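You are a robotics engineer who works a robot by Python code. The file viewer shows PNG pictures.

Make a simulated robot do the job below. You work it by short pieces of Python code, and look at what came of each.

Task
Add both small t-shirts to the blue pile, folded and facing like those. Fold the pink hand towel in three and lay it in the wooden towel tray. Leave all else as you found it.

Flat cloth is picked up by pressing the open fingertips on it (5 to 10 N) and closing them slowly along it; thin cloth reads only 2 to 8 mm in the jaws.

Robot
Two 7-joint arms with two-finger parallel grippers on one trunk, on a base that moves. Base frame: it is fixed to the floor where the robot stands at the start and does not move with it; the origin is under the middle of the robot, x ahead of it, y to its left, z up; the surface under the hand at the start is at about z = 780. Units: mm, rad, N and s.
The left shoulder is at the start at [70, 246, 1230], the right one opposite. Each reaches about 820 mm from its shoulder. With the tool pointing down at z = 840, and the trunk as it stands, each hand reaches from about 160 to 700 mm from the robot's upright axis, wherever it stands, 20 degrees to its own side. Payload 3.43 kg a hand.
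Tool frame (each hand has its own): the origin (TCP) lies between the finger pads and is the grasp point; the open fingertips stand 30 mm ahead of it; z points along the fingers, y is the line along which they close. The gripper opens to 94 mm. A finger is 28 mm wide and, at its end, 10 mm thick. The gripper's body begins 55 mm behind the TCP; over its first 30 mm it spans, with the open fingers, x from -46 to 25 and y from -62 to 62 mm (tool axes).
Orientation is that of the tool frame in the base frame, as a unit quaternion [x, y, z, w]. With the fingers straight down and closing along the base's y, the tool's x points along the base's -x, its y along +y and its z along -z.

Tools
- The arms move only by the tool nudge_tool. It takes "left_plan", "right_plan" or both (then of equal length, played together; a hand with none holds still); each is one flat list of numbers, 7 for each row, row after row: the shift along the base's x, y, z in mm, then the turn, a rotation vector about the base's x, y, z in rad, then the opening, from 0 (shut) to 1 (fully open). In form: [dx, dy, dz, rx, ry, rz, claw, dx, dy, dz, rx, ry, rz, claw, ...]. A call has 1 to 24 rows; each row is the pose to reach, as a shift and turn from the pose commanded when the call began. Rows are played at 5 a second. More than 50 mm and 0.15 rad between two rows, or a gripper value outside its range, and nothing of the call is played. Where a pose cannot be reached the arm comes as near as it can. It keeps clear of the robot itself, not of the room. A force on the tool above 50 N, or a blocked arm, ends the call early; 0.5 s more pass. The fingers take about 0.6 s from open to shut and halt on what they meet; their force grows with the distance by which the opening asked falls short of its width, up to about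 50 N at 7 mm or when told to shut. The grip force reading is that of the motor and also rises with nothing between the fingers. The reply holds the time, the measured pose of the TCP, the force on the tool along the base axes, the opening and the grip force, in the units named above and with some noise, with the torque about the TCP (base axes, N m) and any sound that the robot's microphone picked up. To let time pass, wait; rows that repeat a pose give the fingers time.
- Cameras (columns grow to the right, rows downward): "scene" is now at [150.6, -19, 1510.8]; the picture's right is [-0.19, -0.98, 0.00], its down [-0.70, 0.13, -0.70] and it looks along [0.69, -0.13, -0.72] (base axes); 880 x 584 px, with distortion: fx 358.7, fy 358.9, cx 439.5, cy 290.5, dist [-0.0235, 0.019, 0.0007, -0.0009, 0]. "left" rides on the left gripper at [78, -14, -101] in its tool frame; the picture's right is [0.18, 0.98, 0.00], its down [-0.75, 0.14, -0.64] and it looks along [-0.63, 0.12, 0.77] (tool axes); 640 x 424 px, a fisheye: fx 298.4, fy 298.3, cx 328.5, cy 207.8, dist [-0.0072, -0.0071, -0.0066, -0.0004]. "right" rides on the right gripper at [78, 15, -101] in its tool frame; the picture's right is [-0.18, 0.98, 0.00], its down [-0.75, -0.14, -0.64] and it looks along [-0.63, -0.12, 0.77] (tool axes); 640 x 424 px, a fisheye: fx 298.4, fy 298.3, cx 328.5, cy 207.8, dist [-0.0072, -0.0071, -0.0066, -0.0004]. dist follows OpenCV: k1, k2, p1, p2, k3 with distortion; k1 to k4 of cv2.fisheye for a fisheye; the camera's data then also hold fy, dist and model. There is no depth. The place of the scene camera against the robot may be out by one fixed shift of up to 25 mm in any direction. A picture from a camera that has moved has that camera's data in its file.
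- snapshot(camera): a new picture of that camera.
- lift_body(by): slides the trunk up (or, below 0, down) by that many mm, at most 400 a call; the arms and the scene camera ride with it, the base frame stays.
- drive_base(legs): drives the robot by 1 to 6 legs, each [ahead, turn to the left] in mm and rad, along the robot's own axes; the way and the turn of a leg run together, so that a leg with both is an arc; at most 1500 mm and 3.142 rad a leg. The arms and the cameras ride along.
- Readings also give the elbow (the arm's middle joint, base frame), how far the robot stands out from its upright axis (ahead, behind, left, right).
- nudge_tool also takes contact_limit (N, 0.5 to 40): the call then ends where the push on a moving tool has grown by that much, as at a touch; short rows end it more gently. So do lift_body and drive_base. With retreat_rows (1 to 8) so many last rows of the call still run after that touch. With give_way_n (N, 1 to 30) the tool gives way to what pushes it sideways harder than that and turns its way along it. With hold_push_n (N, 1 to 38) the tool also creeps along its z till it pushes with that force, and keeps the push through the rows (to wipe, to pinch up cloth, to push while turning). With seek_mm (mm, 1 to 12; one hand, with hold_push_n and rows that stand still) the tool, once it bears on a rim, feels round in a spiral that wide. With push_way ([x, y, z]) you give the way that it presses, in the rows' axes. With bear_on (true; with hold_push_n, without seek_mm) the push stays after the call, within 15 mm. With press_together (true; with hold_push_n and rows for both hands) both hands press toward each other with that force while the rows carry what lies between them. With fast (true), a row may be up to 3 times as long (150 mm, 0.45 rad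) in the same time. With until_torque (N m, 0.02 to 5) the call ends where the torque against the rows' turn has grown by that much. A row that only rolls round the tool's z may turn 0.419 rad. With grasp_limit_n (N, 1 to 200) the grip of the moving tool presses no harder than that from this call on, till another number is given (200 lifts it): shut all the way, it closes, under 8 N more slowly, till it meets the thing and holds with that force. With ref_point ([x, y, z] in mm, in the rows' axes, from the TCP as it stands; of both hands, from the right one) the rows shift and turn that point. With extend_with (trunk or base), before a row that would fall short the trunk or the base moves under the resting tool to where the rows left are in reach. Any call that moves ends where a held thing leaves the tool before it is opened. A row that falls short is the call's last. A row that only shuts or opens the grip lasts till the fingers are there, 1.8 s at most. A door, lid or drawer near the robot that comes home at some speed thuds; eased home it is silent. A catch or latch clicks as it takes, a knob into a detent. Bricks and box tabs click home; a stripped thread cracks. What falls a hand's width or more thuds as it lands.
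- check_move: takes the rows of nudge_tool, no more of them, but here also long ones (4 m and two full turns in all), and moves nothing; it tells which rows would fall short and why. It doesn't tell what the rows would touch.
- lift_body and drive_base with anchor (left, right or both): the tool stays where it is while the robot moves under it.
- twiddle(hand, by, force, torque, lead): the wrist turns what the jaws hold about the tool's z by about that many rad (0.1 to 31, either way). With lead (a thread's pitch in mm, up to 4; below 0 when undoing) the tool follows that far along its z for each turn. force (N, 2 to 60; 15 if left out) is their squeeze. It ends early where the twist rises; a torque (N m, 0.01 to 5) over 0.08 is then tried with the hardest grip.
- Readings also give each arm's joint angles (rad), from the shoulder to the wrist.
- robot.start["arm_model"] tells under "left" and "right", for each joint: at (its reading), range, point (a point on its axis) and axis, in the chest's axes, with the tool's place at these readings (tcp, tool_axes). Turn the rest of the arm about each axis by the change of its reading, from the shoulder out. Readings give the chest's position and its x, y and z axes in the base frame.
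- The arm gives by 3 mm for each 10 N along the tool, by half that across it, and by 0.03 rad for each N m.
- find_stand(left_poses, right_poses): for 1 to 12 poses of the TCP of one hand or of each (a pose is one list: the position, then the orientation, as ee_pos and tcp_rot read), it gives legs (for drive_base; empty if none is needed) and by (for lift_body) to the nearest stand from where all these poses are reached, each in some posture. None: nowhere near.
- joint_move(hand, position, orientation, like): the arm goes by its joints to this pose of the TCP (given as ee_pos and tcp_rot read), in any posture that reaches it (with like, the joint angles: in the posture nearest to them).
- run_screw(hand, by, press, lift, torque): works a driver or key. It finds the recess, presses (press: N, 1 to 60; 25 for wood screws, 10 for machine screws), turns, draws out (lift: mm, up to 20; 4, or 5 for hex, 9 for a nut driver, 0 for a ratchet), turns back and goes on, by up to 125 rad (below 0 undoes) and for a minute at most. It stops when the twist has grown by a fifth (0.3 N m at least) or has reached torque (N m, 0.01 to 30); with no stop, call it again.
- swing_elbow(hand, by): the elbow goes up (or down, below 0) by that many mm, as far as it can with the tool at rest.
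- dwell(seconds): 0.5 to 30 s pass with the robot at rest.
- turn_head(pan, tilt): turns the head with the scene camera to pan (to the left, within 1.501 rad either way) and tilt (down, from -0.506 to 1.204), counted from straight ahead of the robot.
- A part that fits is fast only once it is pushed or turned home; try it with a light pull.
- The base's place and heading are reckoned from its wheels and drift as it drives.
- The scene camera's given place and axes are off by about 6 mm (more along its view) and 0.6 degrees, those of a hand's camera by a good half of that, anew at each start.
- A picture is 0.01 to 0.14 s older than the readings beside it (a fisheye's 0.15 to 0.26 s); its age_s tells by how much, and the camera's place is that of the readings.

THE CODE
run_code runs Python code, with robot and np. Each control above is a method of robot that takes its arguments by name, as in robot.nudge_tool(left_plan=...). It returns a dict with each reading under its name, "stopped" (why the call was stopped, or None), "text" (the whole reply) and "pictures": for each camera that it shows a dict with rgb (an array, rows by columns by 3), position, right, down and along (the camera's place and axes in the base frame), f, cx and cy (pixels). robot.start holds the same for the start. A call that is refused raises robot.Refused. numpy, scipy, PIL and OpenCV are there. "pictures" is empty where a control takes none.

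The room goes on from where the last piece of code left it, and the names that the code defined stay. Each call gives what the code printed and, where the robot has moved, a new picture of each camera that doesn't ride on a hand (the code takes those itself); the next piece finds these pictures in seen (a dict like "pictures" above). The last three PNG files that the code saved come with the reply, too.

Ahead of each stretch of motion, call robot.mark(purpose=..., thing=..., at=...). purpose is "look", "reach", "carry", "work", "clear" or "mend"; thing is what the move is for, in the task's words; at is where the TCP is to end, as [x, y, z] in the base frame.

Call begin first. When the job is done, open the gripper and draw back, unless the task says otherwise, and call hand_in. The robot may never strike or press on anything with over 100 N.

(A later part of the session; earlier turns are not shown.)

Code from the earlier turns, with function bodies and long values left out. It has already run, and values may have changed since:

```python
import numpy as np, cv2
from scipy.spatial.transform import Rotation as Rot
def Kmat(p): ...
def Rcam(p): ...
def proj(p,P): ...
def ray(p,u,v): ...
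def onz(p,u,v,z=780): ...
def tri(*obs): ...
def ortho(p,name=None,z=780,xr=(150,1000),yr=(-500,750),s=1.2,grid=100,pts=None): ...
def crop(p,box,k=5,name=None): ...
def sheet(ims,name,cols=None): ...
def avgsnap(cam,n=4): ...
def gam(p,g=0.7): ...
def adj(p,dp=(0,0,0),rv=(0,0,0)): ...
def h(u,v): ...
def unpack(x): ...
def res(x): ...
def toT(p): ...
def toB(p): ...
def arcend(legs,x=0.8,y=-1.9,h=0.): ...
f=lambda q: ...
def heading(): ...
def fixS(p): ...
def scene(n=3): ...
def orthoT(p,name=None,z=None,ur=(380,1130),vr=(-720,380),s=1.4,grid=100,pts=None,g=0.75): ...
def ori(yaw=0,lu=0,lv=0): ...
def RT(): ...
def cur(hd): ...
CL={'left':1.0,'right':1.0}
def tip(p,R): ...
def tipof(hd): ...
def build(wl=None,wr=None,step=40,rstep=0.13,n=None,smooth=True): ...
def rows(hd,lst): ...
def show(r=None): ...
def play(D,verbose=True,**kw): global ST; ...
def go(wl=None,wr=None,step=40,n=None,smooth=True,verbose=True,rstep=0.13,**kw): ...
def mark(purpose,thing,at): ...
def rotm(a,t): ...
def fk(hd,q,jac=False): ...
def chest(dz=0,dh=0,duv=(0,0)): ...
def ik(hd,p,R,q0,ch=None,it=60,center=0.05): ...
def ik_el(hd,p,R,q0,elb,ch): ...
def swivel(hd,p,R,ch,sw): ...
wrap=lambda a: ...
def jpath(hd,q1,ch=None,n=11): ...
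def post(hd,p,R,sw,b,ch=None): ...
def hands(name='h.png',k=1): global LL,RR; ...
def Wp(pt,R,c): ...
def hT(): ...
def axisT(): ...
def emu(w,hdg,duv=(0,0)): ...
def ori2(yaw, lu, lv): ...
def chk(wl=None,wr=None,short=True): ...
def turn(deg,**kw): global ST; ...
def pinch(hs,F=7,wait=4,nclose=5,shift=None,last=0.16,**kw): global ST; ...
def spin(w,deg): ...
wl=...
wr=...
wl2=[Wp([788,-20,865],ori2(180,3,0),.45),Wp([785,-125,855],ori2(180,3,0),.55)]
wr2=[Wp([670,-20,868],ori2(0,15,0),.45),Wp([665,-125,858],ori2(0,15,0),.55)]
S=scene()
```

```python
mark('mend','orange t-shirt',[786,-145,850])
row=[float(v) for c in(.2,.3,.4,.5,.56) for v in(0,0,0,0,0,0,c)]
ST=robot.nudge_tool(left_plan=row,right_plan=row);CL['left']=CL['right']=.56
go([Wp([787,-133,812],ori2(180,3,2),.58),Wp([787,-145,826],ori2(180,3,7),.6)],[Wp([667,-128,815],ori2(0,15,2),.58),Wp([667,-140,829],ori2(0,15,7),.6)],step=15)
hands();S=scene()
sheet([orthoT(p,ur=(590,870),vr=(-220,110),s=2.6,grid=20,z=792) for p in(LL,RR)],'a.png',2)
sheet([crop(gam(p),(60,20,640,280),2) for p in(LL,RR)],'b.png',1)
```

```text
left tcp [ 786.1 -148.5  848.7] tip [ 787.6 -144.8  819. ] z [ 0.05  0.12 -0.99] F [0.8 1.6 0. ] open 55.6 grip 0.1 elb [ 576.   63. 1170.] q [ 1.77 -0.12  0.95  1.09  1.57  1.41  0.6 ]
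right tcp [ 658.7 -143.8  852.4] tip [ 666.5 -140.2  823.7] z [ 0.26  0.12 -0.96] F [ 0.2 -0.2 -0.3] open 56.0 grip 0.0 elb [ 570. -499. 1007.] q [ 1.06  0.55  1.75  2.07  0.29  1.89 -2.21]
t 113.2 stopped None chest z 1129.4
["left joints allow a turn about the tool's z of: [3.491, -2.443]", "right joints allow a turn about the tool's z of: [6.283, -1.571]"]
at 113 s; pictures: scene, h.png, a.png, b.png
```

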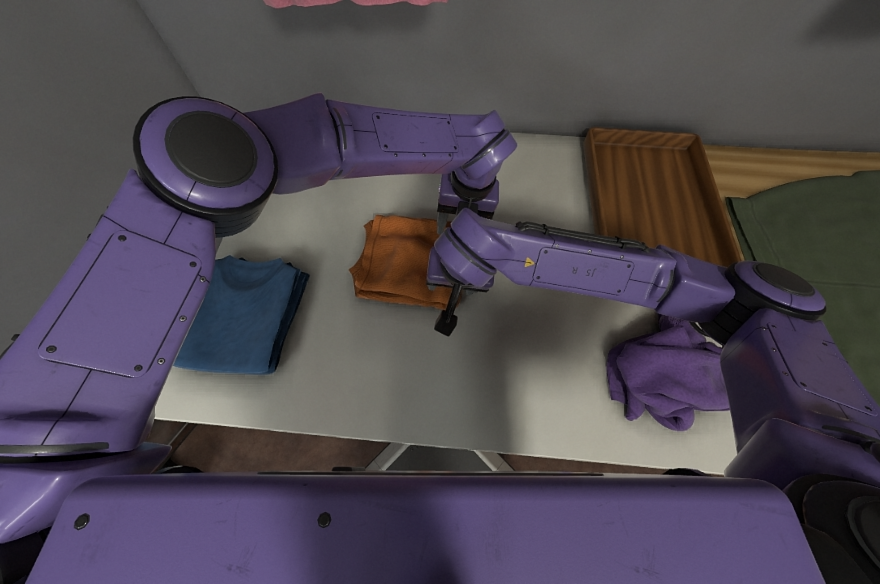

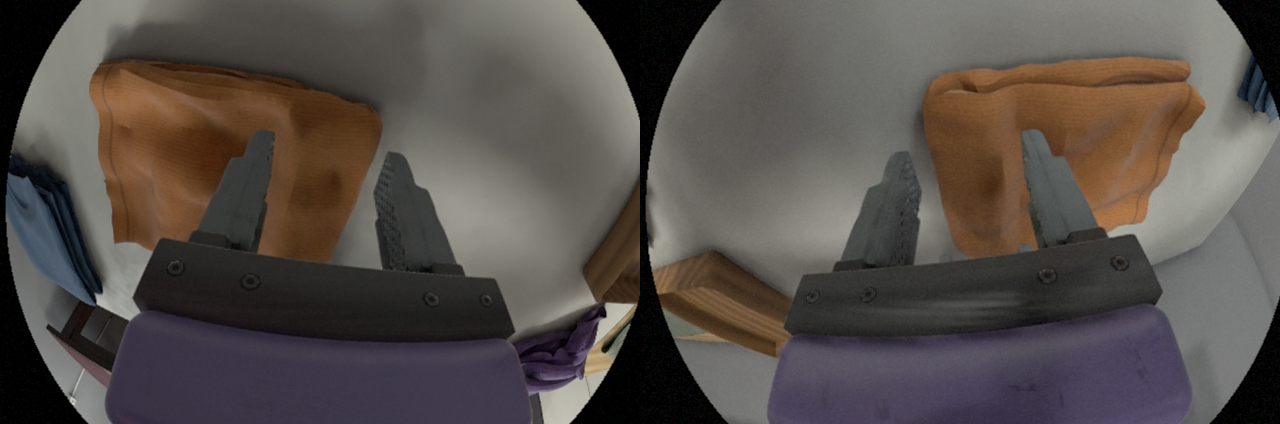

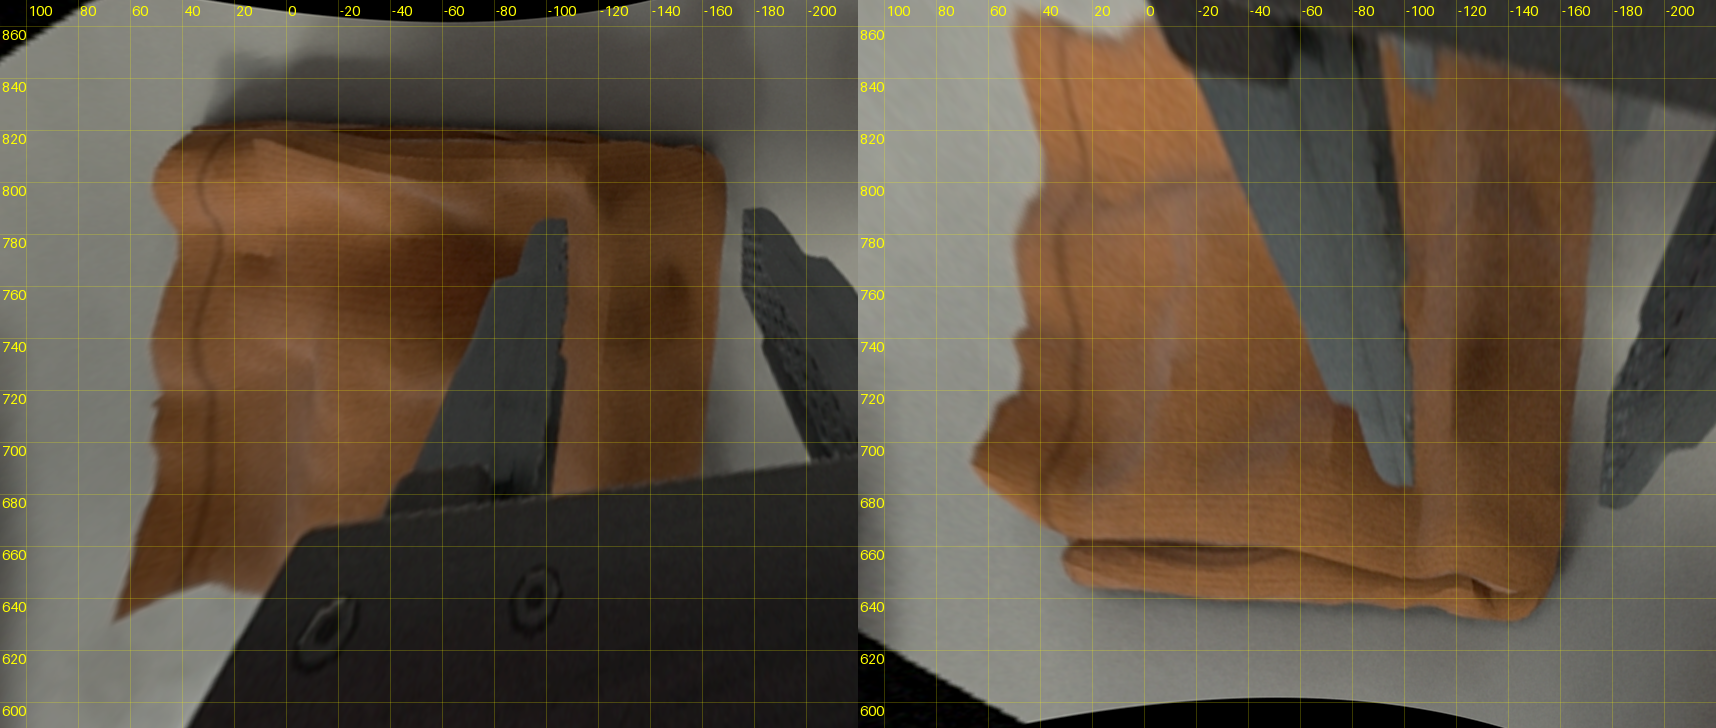

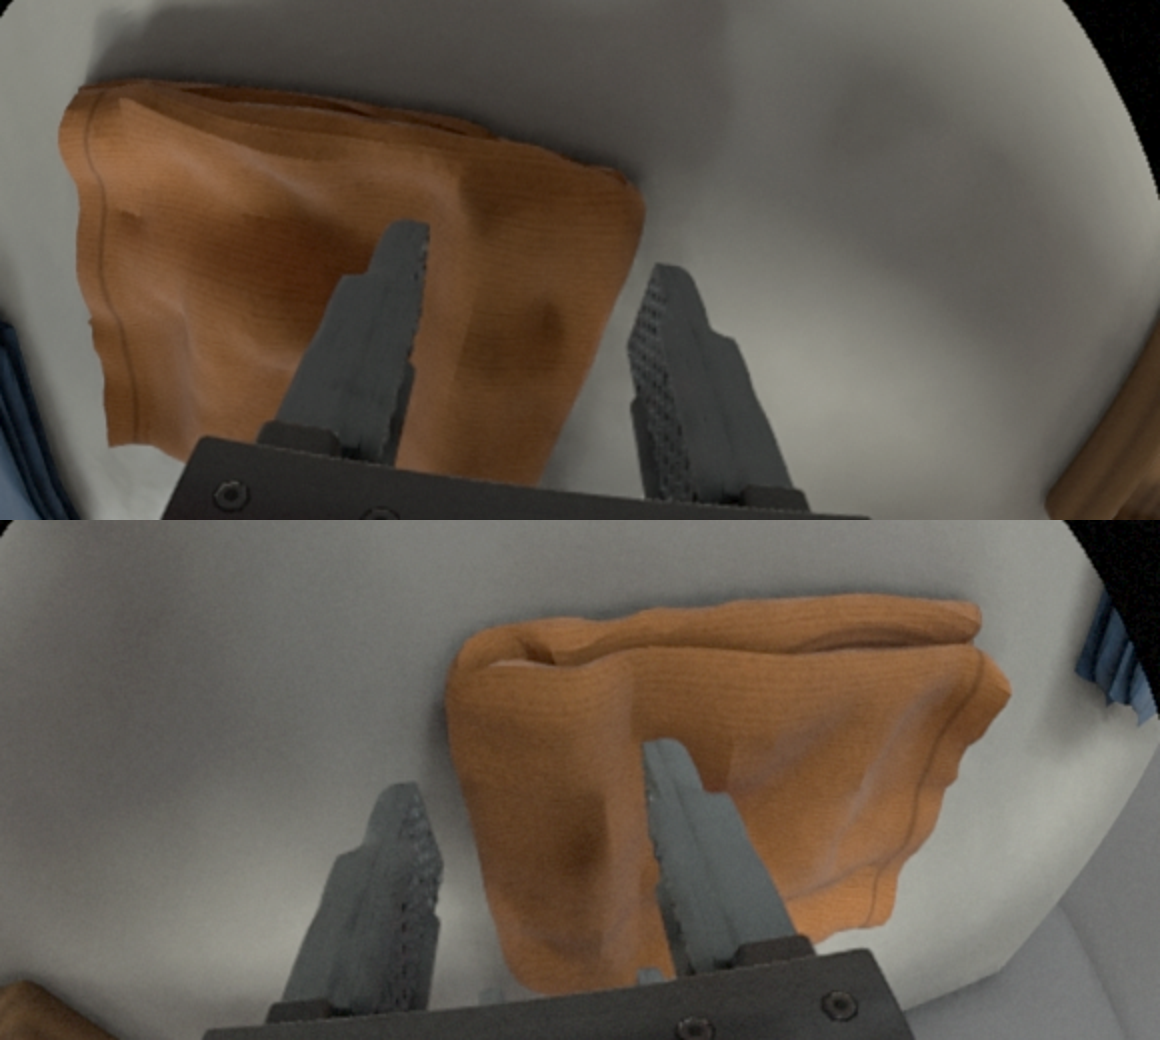

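```python
mark('reach','orange t-shirt',[786,-145,816])
go([Wp([787,-145,791],ori2(180,3,6),.6)],[Wp([667,-135,794],ori2(0,15,6),.6)],step=12,verbose=False)
pinch(['left','right'],F=8,last=0.27,shift={'left':[0,14,0],'right':[0,14,0]})
hands();S=scene()
sheet([crop(gam(p),(60,20,640,280),2) for p in(LL,RR)],'b.png',1)
```

```text
left tcp [ 783.8 -135.4  818.2] tip [ 785.3 -132.2  788.4] z [ 0.05  0.11 -0.99] F [-1.2 -0.2  8.5] open 10.0 grip 49.1 elb [ 579.   74. 1153.] q [ 1.72 -0.08  0.93  1.12  1.55  1.34  0.62]
right tcp [ 658.1 -124.7  818.7] tip [ 666.  -121.7  789.9] z [ 0.26  0.1  -0.96] F [ 2.  -1.9  7.7] open 8.0 grip 47.4 elb [ 571. -477.  991.] q [ 1.03  0.47  1.7   1.97  0.23  1.85 -2.17]
t 117.2 stopped None chest z 1128.7
["left joints allow a turn about the tool's z of: [3.491, -2.269]", "right joints allow a turn about the tool's z of: [4.538, -1.571]"]
at 117 s; pictures: scene, h.png, b.png
```

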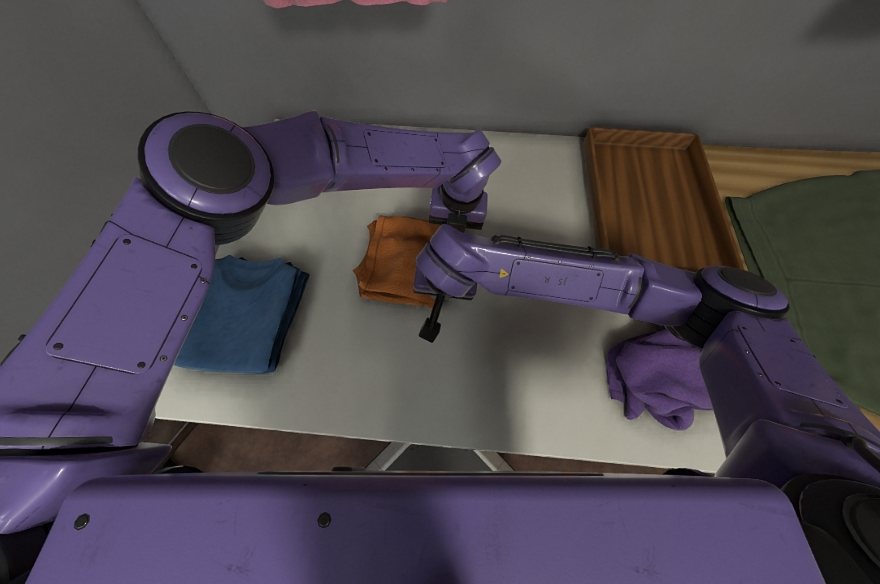

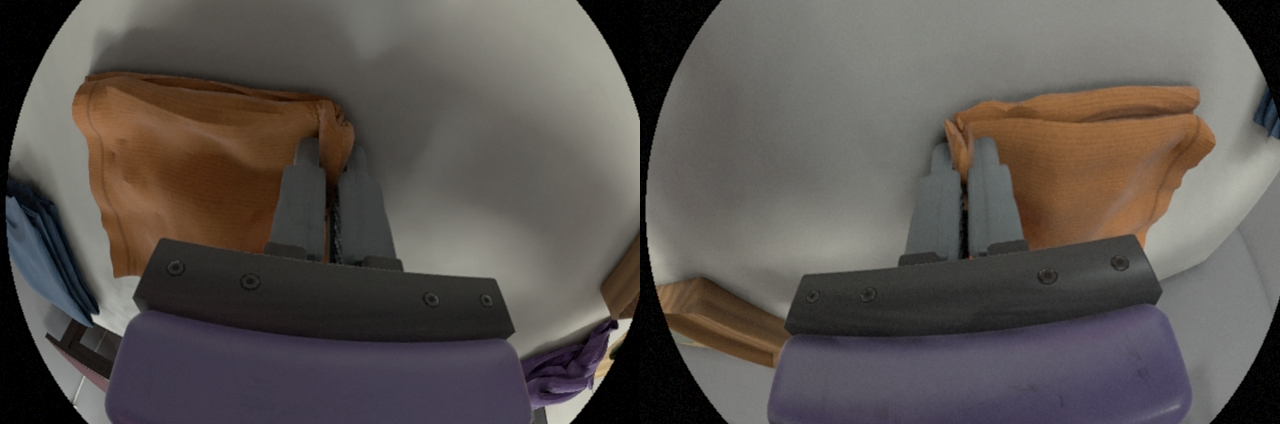

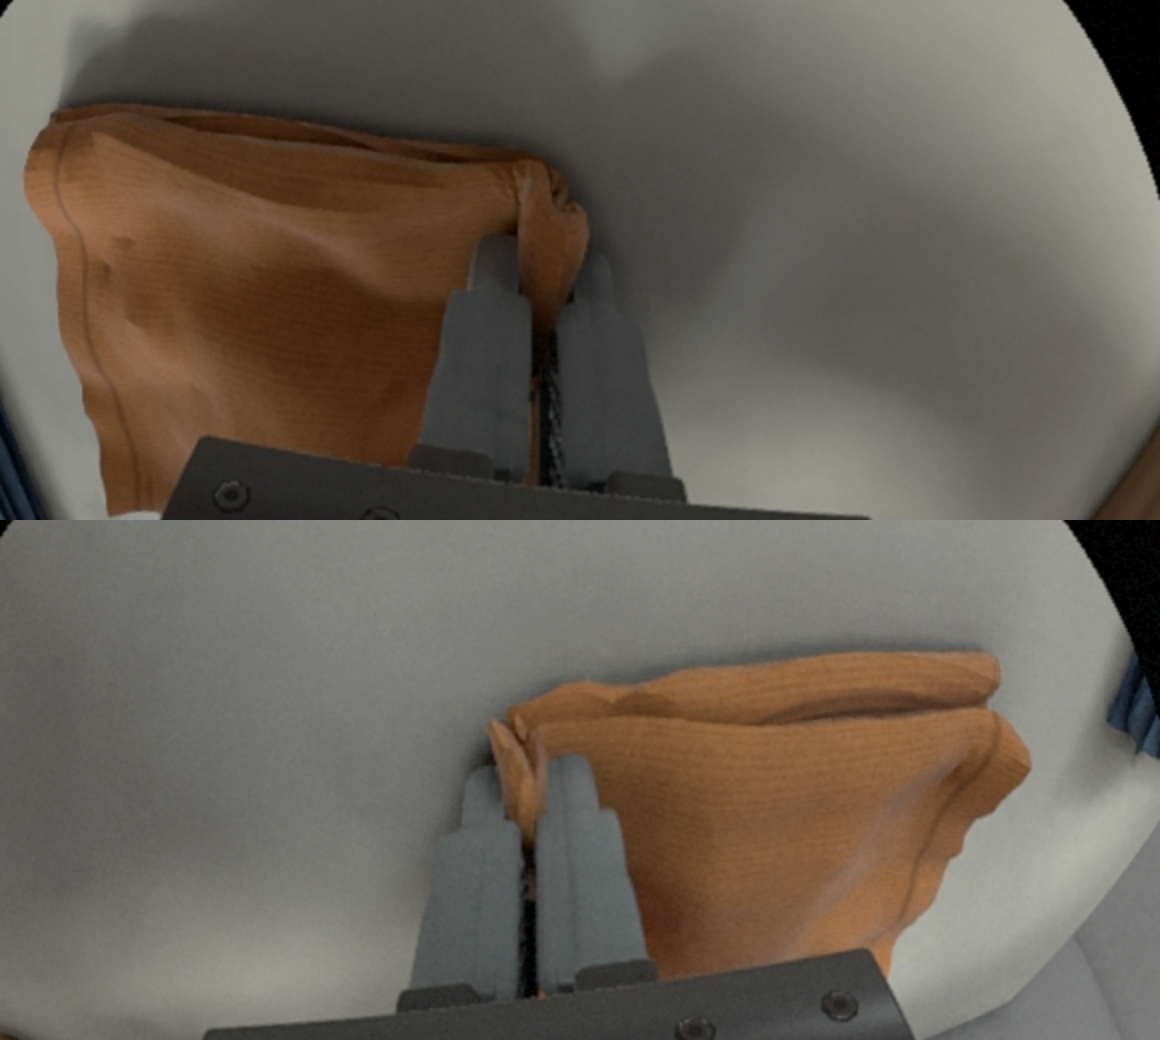

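```python
def Rz(d): return Rot.from_rotvec([0,0,np.radians(d)])
def grab2():
    global G2
    a,b=tipof('left'),tipof('right');M=(a+b)/2
    G2=dict(M=M,dl=a-M,dr=b-M,Rl=cur('left')[1],Rr=cur('right')[1])
def two(M,psi=0,f=0,c=0,ax=None):
    """both hands as one: midpoint M, yaw psi, then fingertips tipped toward +u by f"""
    Q=Rot.from_rotvec(np.radians([0,-f,0]))*Rz(psi) if ax is None else Rz(psi)*Rot.from_rotvec(np.radians(f)*np.asarray(ax,float))
    M=np.asarray(M,float)
    return Wp(M+Rz(psi).apply(G2['dl']*[1,1,0]),Q*G2['Rl'],c),Wp(M+Rz(psi).apply(G2['dr']*[1,1,0]),Q*G2['Rr'],c)
def un(L): return [a for a,b in L],[b for a,b in L]
grab2();print(G2['M'],G2['dl'])
mark('carry','orange t-shirt',[535,297,860])
P=[two([726,-112,840]),two([727,-65,915],3),two([722,-15,990],15),two([705,10,1045],38)]
Q=[two([695,237,1045],95,10),two([660,237,965],95,25),two([535,237,840],95,35)]
wl,wr=un(P);ql,qr=un(Q)
if chk(wl+[emu(w,31) for w in ql],wr+[emu(w,31) for w in qr]):
    go(wl,wr,step=[18,25,30,30],rstep=0.1,verbose=False);turn(26.5);show()
hands();S=scene()
sheet([crop(gam(p),(60,0,640,280),2) for p in(LL,RR)],'b.png',1)
crop(gam(S),(200,0,680,360),3,'a.png')
```

```text
[ 725.64340703 -126.96285581  789.1609167 ] [59.63584303 -5.23106955 -0.75536963]
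right: row 5, 6, 7 (row 5: joint 7 at its end ; short by 93.0 mm and 0.367
at 117 s; pictures: scene, h.png, b.png, a.png
```

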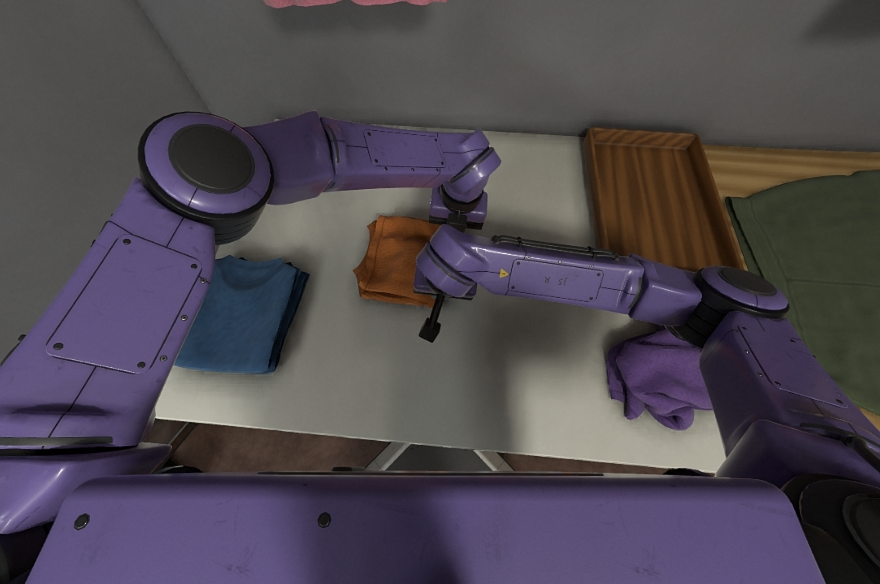

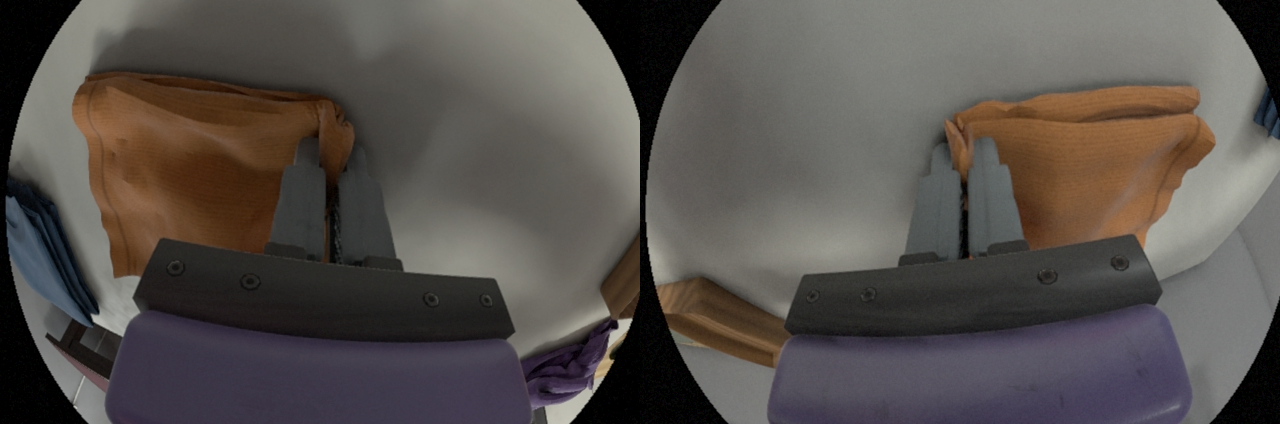

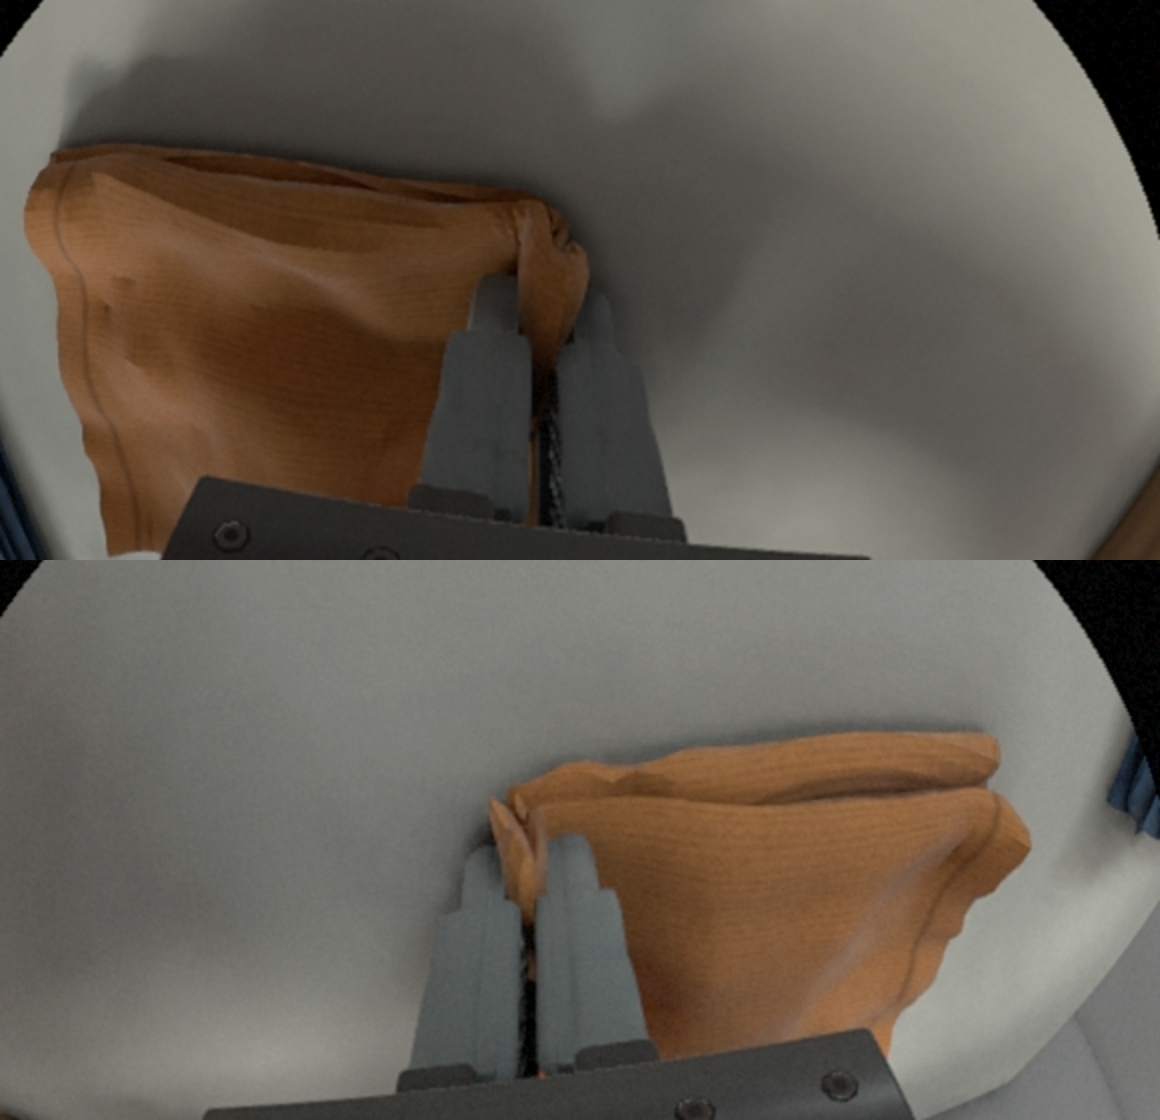

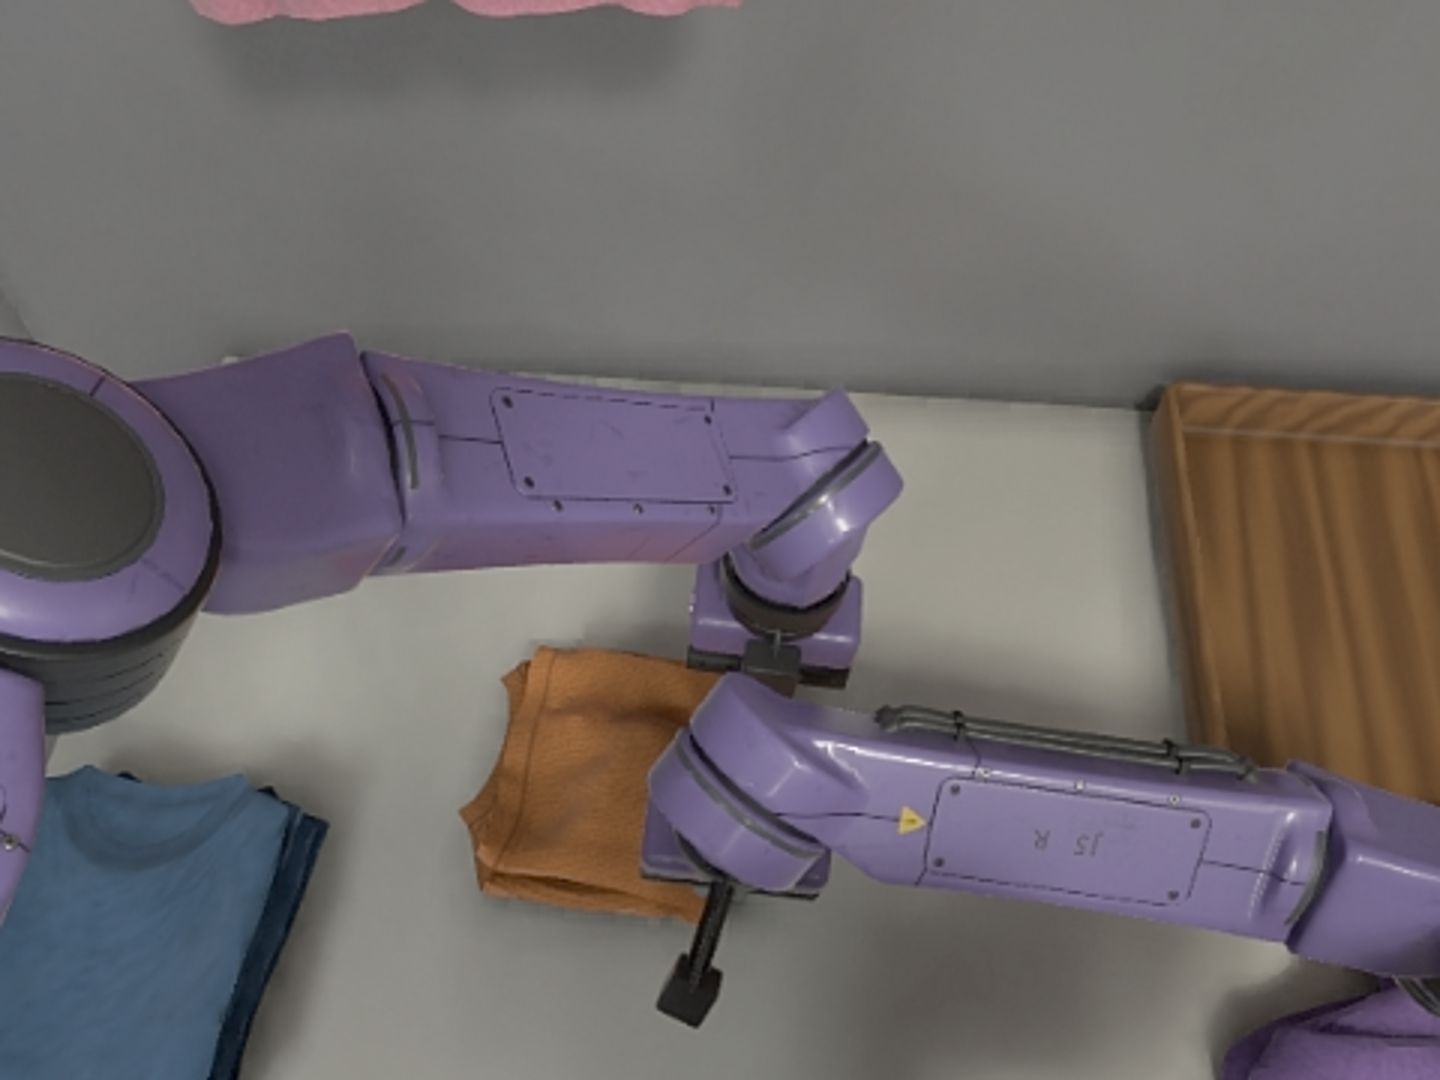

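```python
for hdg in(31,38,45):
  for f in(25,40,55):
    P=[two([726,-112,840]),two([727,-65,915],3),two([722,-15,990],15,f*.4,ax=[1,0,0]),two([705,10,1045],33,f*.8,ax=[1,0,0])]
    Q=[two([695,237,1045],95,f),two([660,237,965],95,f),two([535,237,840],95,40),two([485,237,830],95,12)]
    wl,wr=un(P);ql,qr=un(Q)
    print(hdg,f,end=': ');chk(wl+[emu(w,hdg) for w in ql],wr+[emu(w,hdg) for w in qr])
print(P[-1][0][1].apply([0,0,1]),Q[0][0][1].apply([0,0,1]))
```

```text
31 25: right: row 5, 6, 7 (row 5: joint 7 at its end ; short by 73.0 mm and 0.559
31 40: right: row 5, 6 (row 5: joint 7 at its end ; short by 57.0 mm and 0.663
31 55: every row is in reach
38 25: right: row 5, 6 (row 5: joint 7 at its end ; short by 88.0 mm and 0.489
38 40: right: row 5, 6 (row 5: joint 7 at its end ; short by 62.0 mm and 0.559
38 55: every row is in reach
45 25: right: row 5, 6 (row 5: joint 7 at its end ; short by 100.0 mm and 0.419
45 40: right: row 5 (row 5: joint 7 at its end ; short by 60.0 mm and 0.401
45 55: every row is in reach
[-0.37579902  0.66939633 -0.64084604] [ 0.75055836  0.03998988 -0.65959303]
at 117 s; pictures: scene
```

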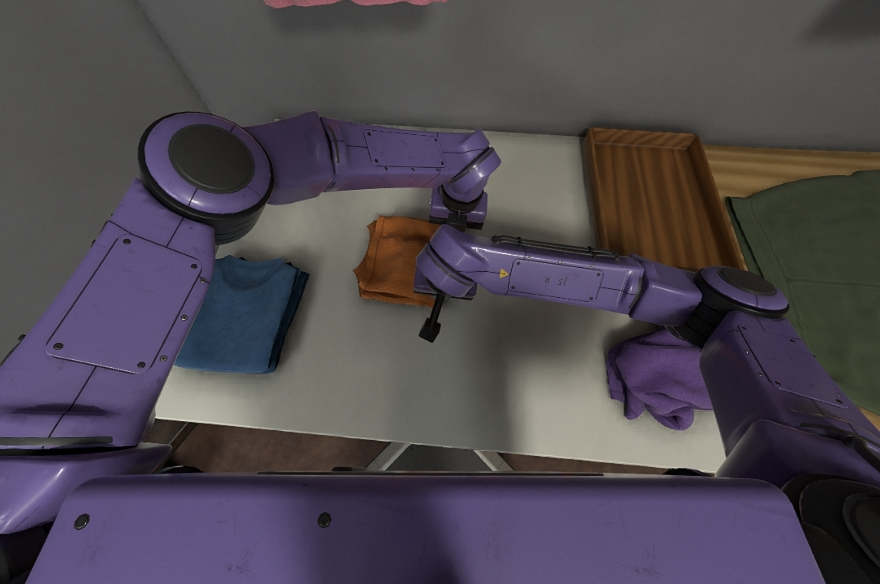

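```python
for hdg in(31,38):
  for f in(40,48,55):
    P=[two([726,-112,840]),two([727,-65,915],3),two([722,-20,990],15,-f*.3,ax=[1,0,0]),two([705,0,1030],33,-f*.7,ax=[1,0,0])]
    Q=[two([695,237,1030],95,f),two([660,237,965],95,f),two([535,237,840],95,40),two([485,237,830],95,12)]
    wl,wr=un(P);ql,qr=un(Q)
    print(hdg,f,end=': ');chk(wl+[emu(w,hdg) for w in ql],wr+[emu(w,hdg) for w in qr])
for w in(P[-1][1],emu(Q[0][1],31),emu(Q[1][1],31),emu(Q[2][1],31)):
    for sw in(60,100,140):
        q,e,el,d=post('right',w[0],w[1],sw,1);print(sw,q.round(2),round(e),round(d))
```

```text
31 40: right: row 5, 6 (row 5: joint 7 at its end ; short by 39.0 mm and 0.175
31 48: right: row 6 (row 6: the arm would meet the robot's body; short by 25.0 mm and 0.0
31 55: every row is in reach
38 40: right: row 5 (row 5: joint 7 at its end ; short by 33.0 mm and 0.105
38 48: every row is in reach
38 55: every row is in reach
60 [ 1.66 -0.17  1.72  1.57 -0.4   3.13  2.59] 5 486
100 [ 1.81 -0.16  1.62  1.56  0.22  2.65  3.09] 0 486
140 [ 2.34 -0.23  1.25  1.56  1.27  1.87 -2.69] 0 486
60 [ 1.23  0.02  2.    1.66 -0.69  2.51  2.04] 0 466
100 [1.77 0.12 1.51 1.66 0.23 2.04 2.75] 0 466
140 [ 2.29 -0.04  1.05  1.66  0.98  1.45 -3.08] 0 466
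60 [ 1.13  0.01  1.87  1.7  -0.73  2.47  2.19] 0 457
100 [1.68 0.06 1.42 1.71 0.15 2.05 2.89] 0 457
140 [ 2.2  -0.14  1.01  1.71  0.89  1.47 -2.9 ] 0 457
60 [ 1.01 -0.09  1.65  1.68 -0.45  2.31  2.67] 0 463
100 [ 1.56 -0.15  1.27  1.68  0.36  1.85 -2.98] 0 463
140 [ 2.07 -0.39  0.97  1.68  1.06  1.28 -2.56] 0 463
at 117 s; pictures: scene
```

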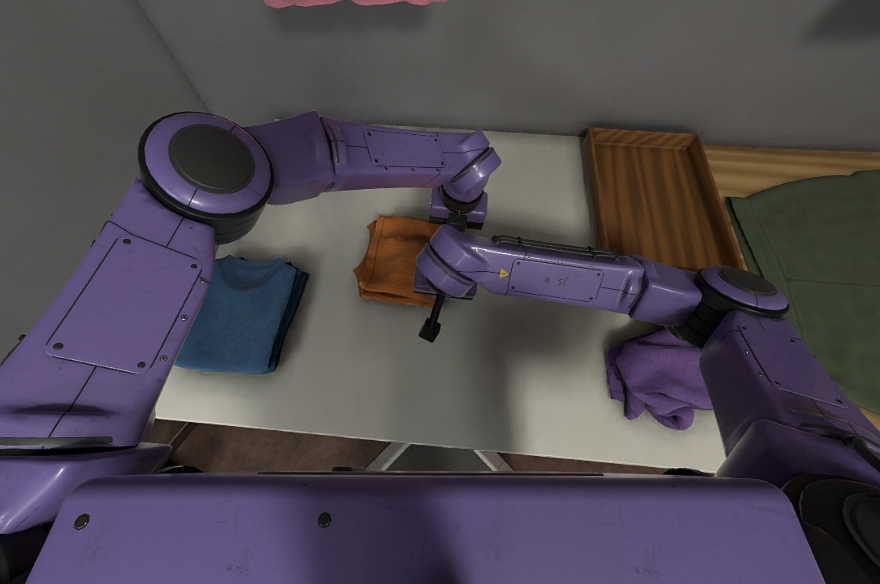

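```python
f=55
P=[two([726,-112,840]),two([730,-72,915],3),two([745,-45,990],15,-f*.35,ax=[1,0,0]),two([765,-35,1042],36,-f*.8,ax=[1,0,0])]
Q=[two([695,237,1035],95,f),two([660,237,965],95,f),two([535,237,840],95,40),two([485,237,830],95,12)]
wl,wr=un(P);ql,qr=un(Q)
mark('carry','orange t-shirt',[535,297,860])
if chk(wl+[emu(w,40) for w in ql],wr+[emu(w,40) for w in qr]):
    go(wl,wr,step=[18,25,30,30],rstep=0.1,verbose=False);turn(35.6);show()
hands();S=scene()
sheet([crop(gam(p),(60,0,640,280),2) for p in(LL,RR)],'b.png',1)
crop(gam(S),(200,0,680,360),3,'a.png')
```

```text
every row is in reach
heading 39.4 [ 240. -152.    0.] None
left tcp [ 610.7  305.7 1060.9] tip [ 628.7  301.1 1037.4] z [ 0.6  -0.15 -0.78] F [-1.1 -0.7 -0.7] open 8.8 grip 43.2 elb [ 162.  359. 1219.] q [2.05 0.84 1.2  1.76 1.69 1.   1.12]
right tcp [ 560.6  190.  1060.6] tip [ 580.   191.4 1037.8] z [ 0.65  0.05 -0.76] F [-1.1  3.5  1.1] open 7.2 grip 45.3 elb [ 609. -101. 1274.] q [ 2.12 -0.08  1.32  1.57  0.82  2.11 -2.96]
t 124.5 stopped None chest z 1129.7
at 125 s; pictures: scene, h.png, b.png, a.png
```

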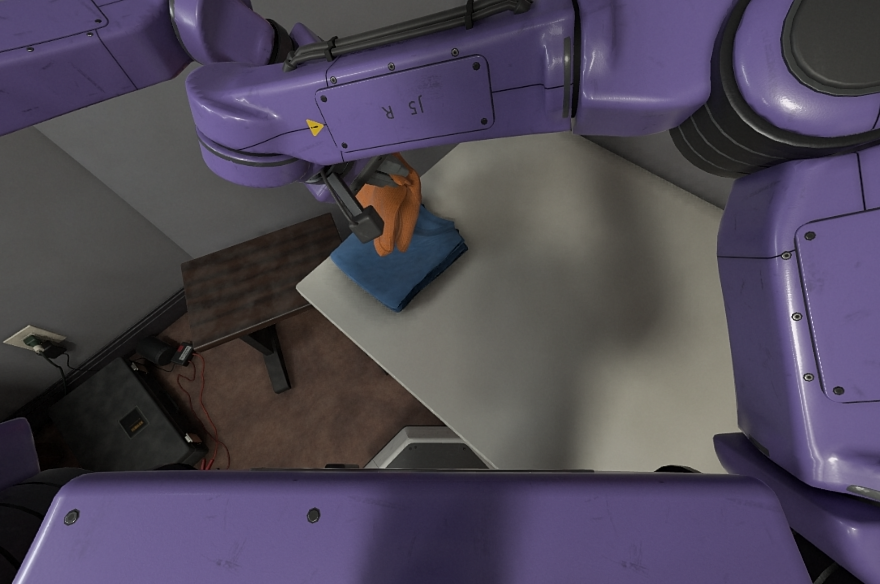

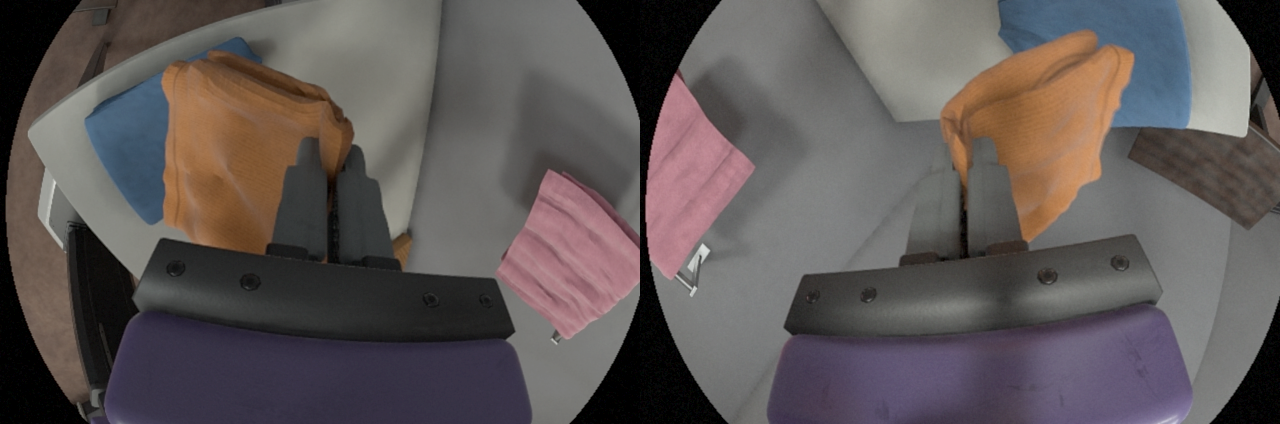

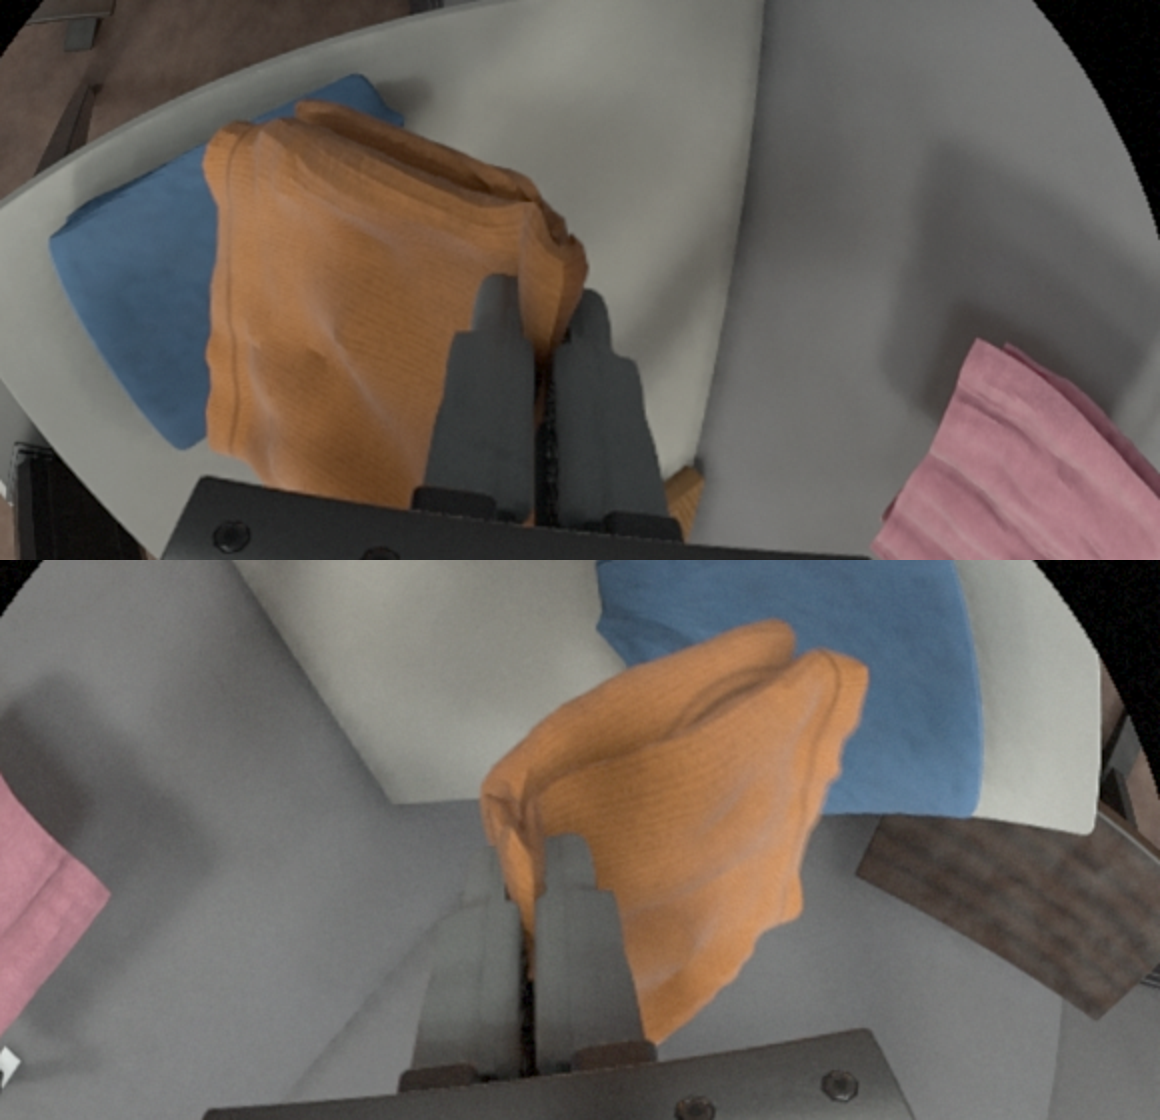

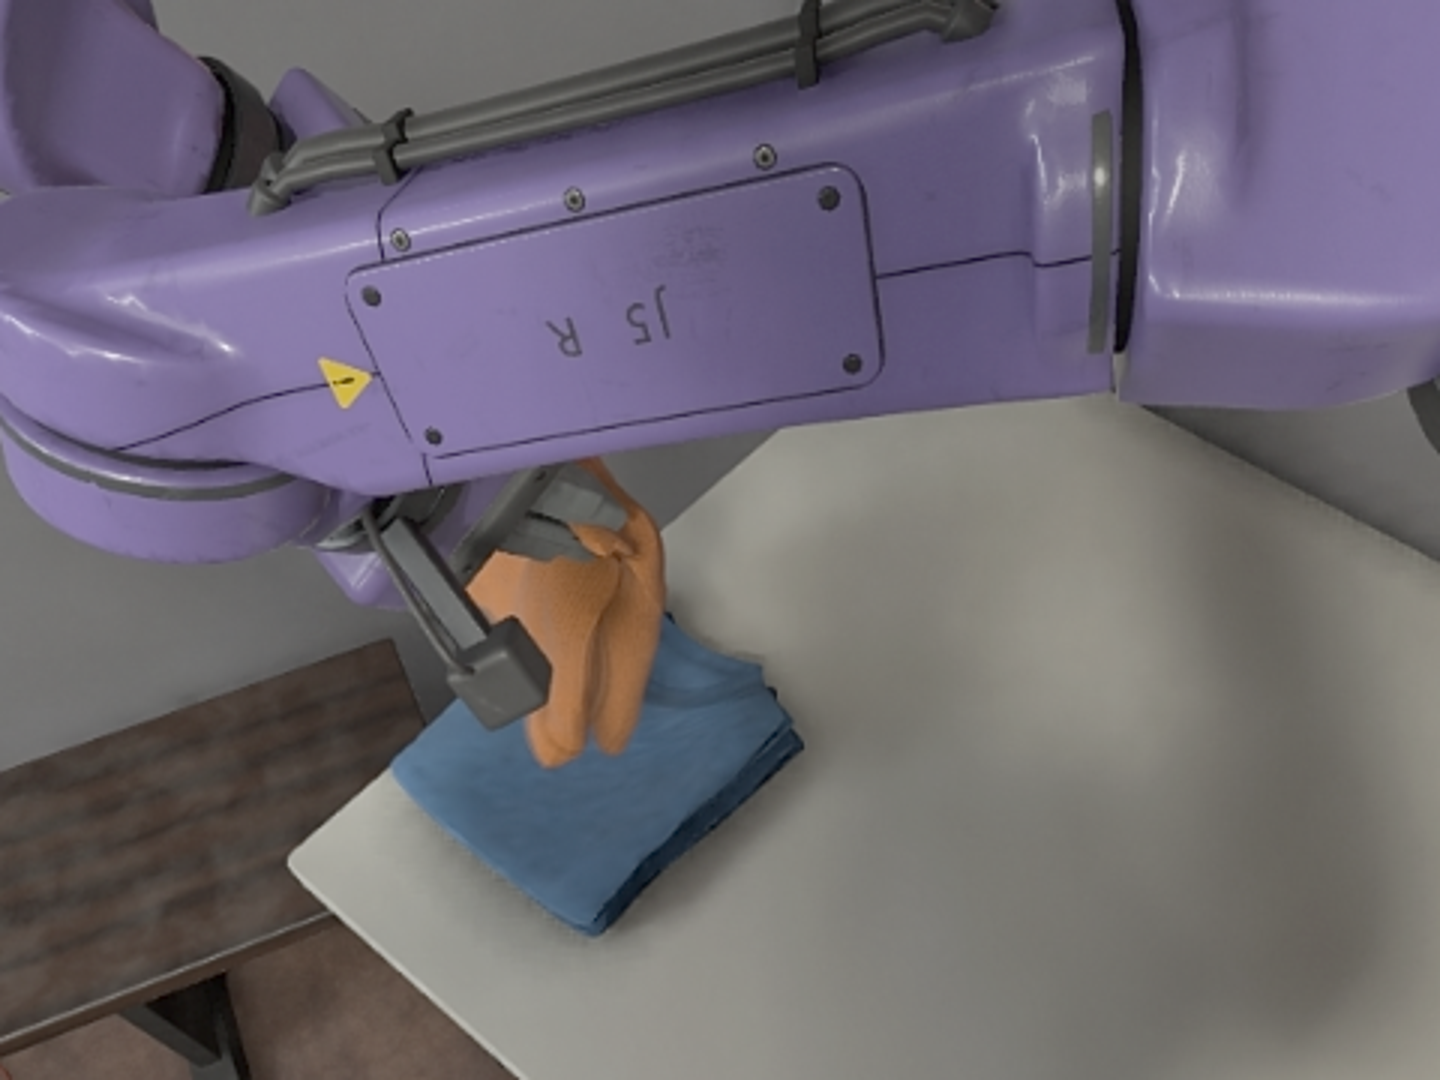

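```python
def c2(u,v,k=2,o=(60,0)): return ((u+.5)/k-.5+o[0],(v+.5)/k-.5+o[1])
def T3(*o): X,e=tri(*o);return toT(X).round(),[float(a) for a in e]
print('pile NL',T3((LL,*c2(52,240)),(RR,*c2(976,253)),(S,*c2(394,768,3,(200,0)))))
print('pile NR',T3((LL,*c2(185,445)),(S,*c2(593,926,3,(200,0)))))
print('hem L',T3((LL,*c2(205,160)),(RR,*c2(800,355))))
print('hem R',T3((LL,*c2(212,450)),(RR,*c2(867,110))))
print('table corner',T3((LL,28,131),(RR,*c2(1093,273)),(S,*c2(289,858,3,(200,0)))))
sheet([orthoT(p,ur=(400,800),vr=(60,400),s=1.7,grid=20,z=812) for p in(S,LL,RR)],'a.png',3)
```

```text
pile NL (array([493., 316., 814.]), [1.0, 2.3, 2.0])
pile NR (array([492., 148., 810.]), [1.9, 1.5])
hem L (array([581., 333., 899.]), [2.6, 1.9])
hem R (array([525., 201., 896.]), [2.9, 4.0])
table corner (array([412., 342., 777.]), [0.8, 1.7, 1.6])
at 125 s; pictures: a.png
```

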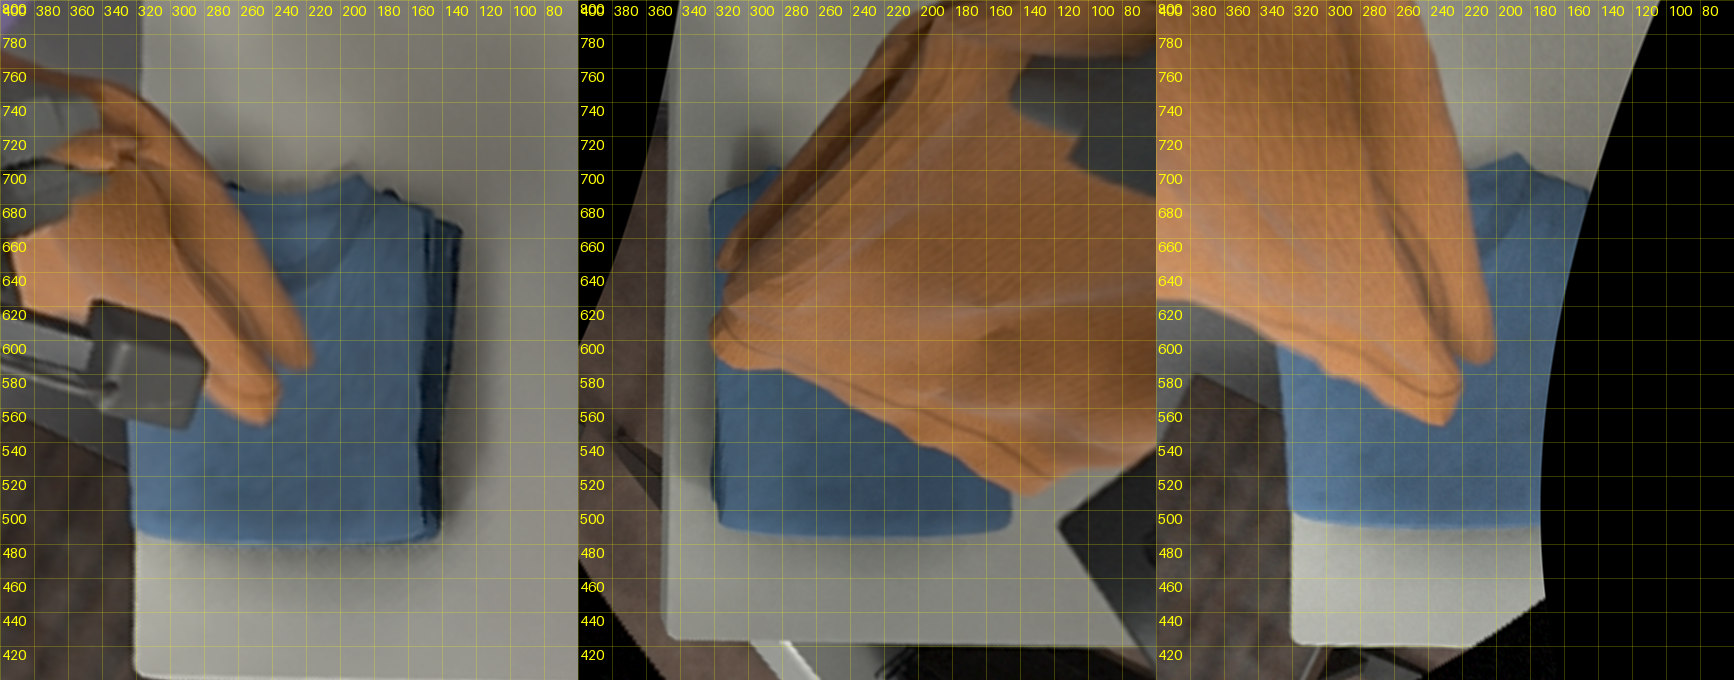

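```python
for f in(85,75,65):
    A=[two([660,240,1028],84,-(f+44)/2,ax=[1,0,0]),two([712,235,1000],95,f)]
    B=[two([690,235,966],95,f),two([640,235,950],95,f),two([590,235,912],95,min(f,70)),two([556,235,865],95,60),two([546,235,840],95,55),two([490,235,832],95,20)]
    print(f,end=': ')
    if chk(*un(A+B)): break
else: f=None
if f:
    go(*un(A),step=22,rstep=0.1)
    hands();S=scene()
    sheet([crop(gam(p),(60,0,640,280),2) for p in(LL,RR)],'b.png',1)
    crop(gam(S),(200,0,680,360),3,'a.png')
```

```text
85: every row is in reach
left tcp [ 682.   293.1 1006.5] tip [ 711.3  294.3 1000.5] z [ 0.98  0.04 -0.2 ] F [-1.9 -0.3 -0.9] open 8.4 grip 41.3 elb [ 170.  364. 1064.] q [1.24 0.84 1.72 1.87 0.09 0.46 2.7 ]
right tcp [ 683.9  167.4 1006.7] tip [ 712.2  175.1 1000.4] z [ 0.94  0.26 -0.21] F [-2.9  6.2  1.3] open 7.2 grip 43.8 elb [ 570.  -93. 1299.] q [ 2.3  -0.22  0.74  1.84  0.52  1.78 -2.8 ]
t 130.3 stopped None chest z 1129.9
["left joints allow a turn about the tool's z of: [6.109, -1.396]", "right joints allow a turn about the tool's z of: [6.283, -0.175]"]
at 131 s; pictures: scene, h.png, b.png, a.png
```

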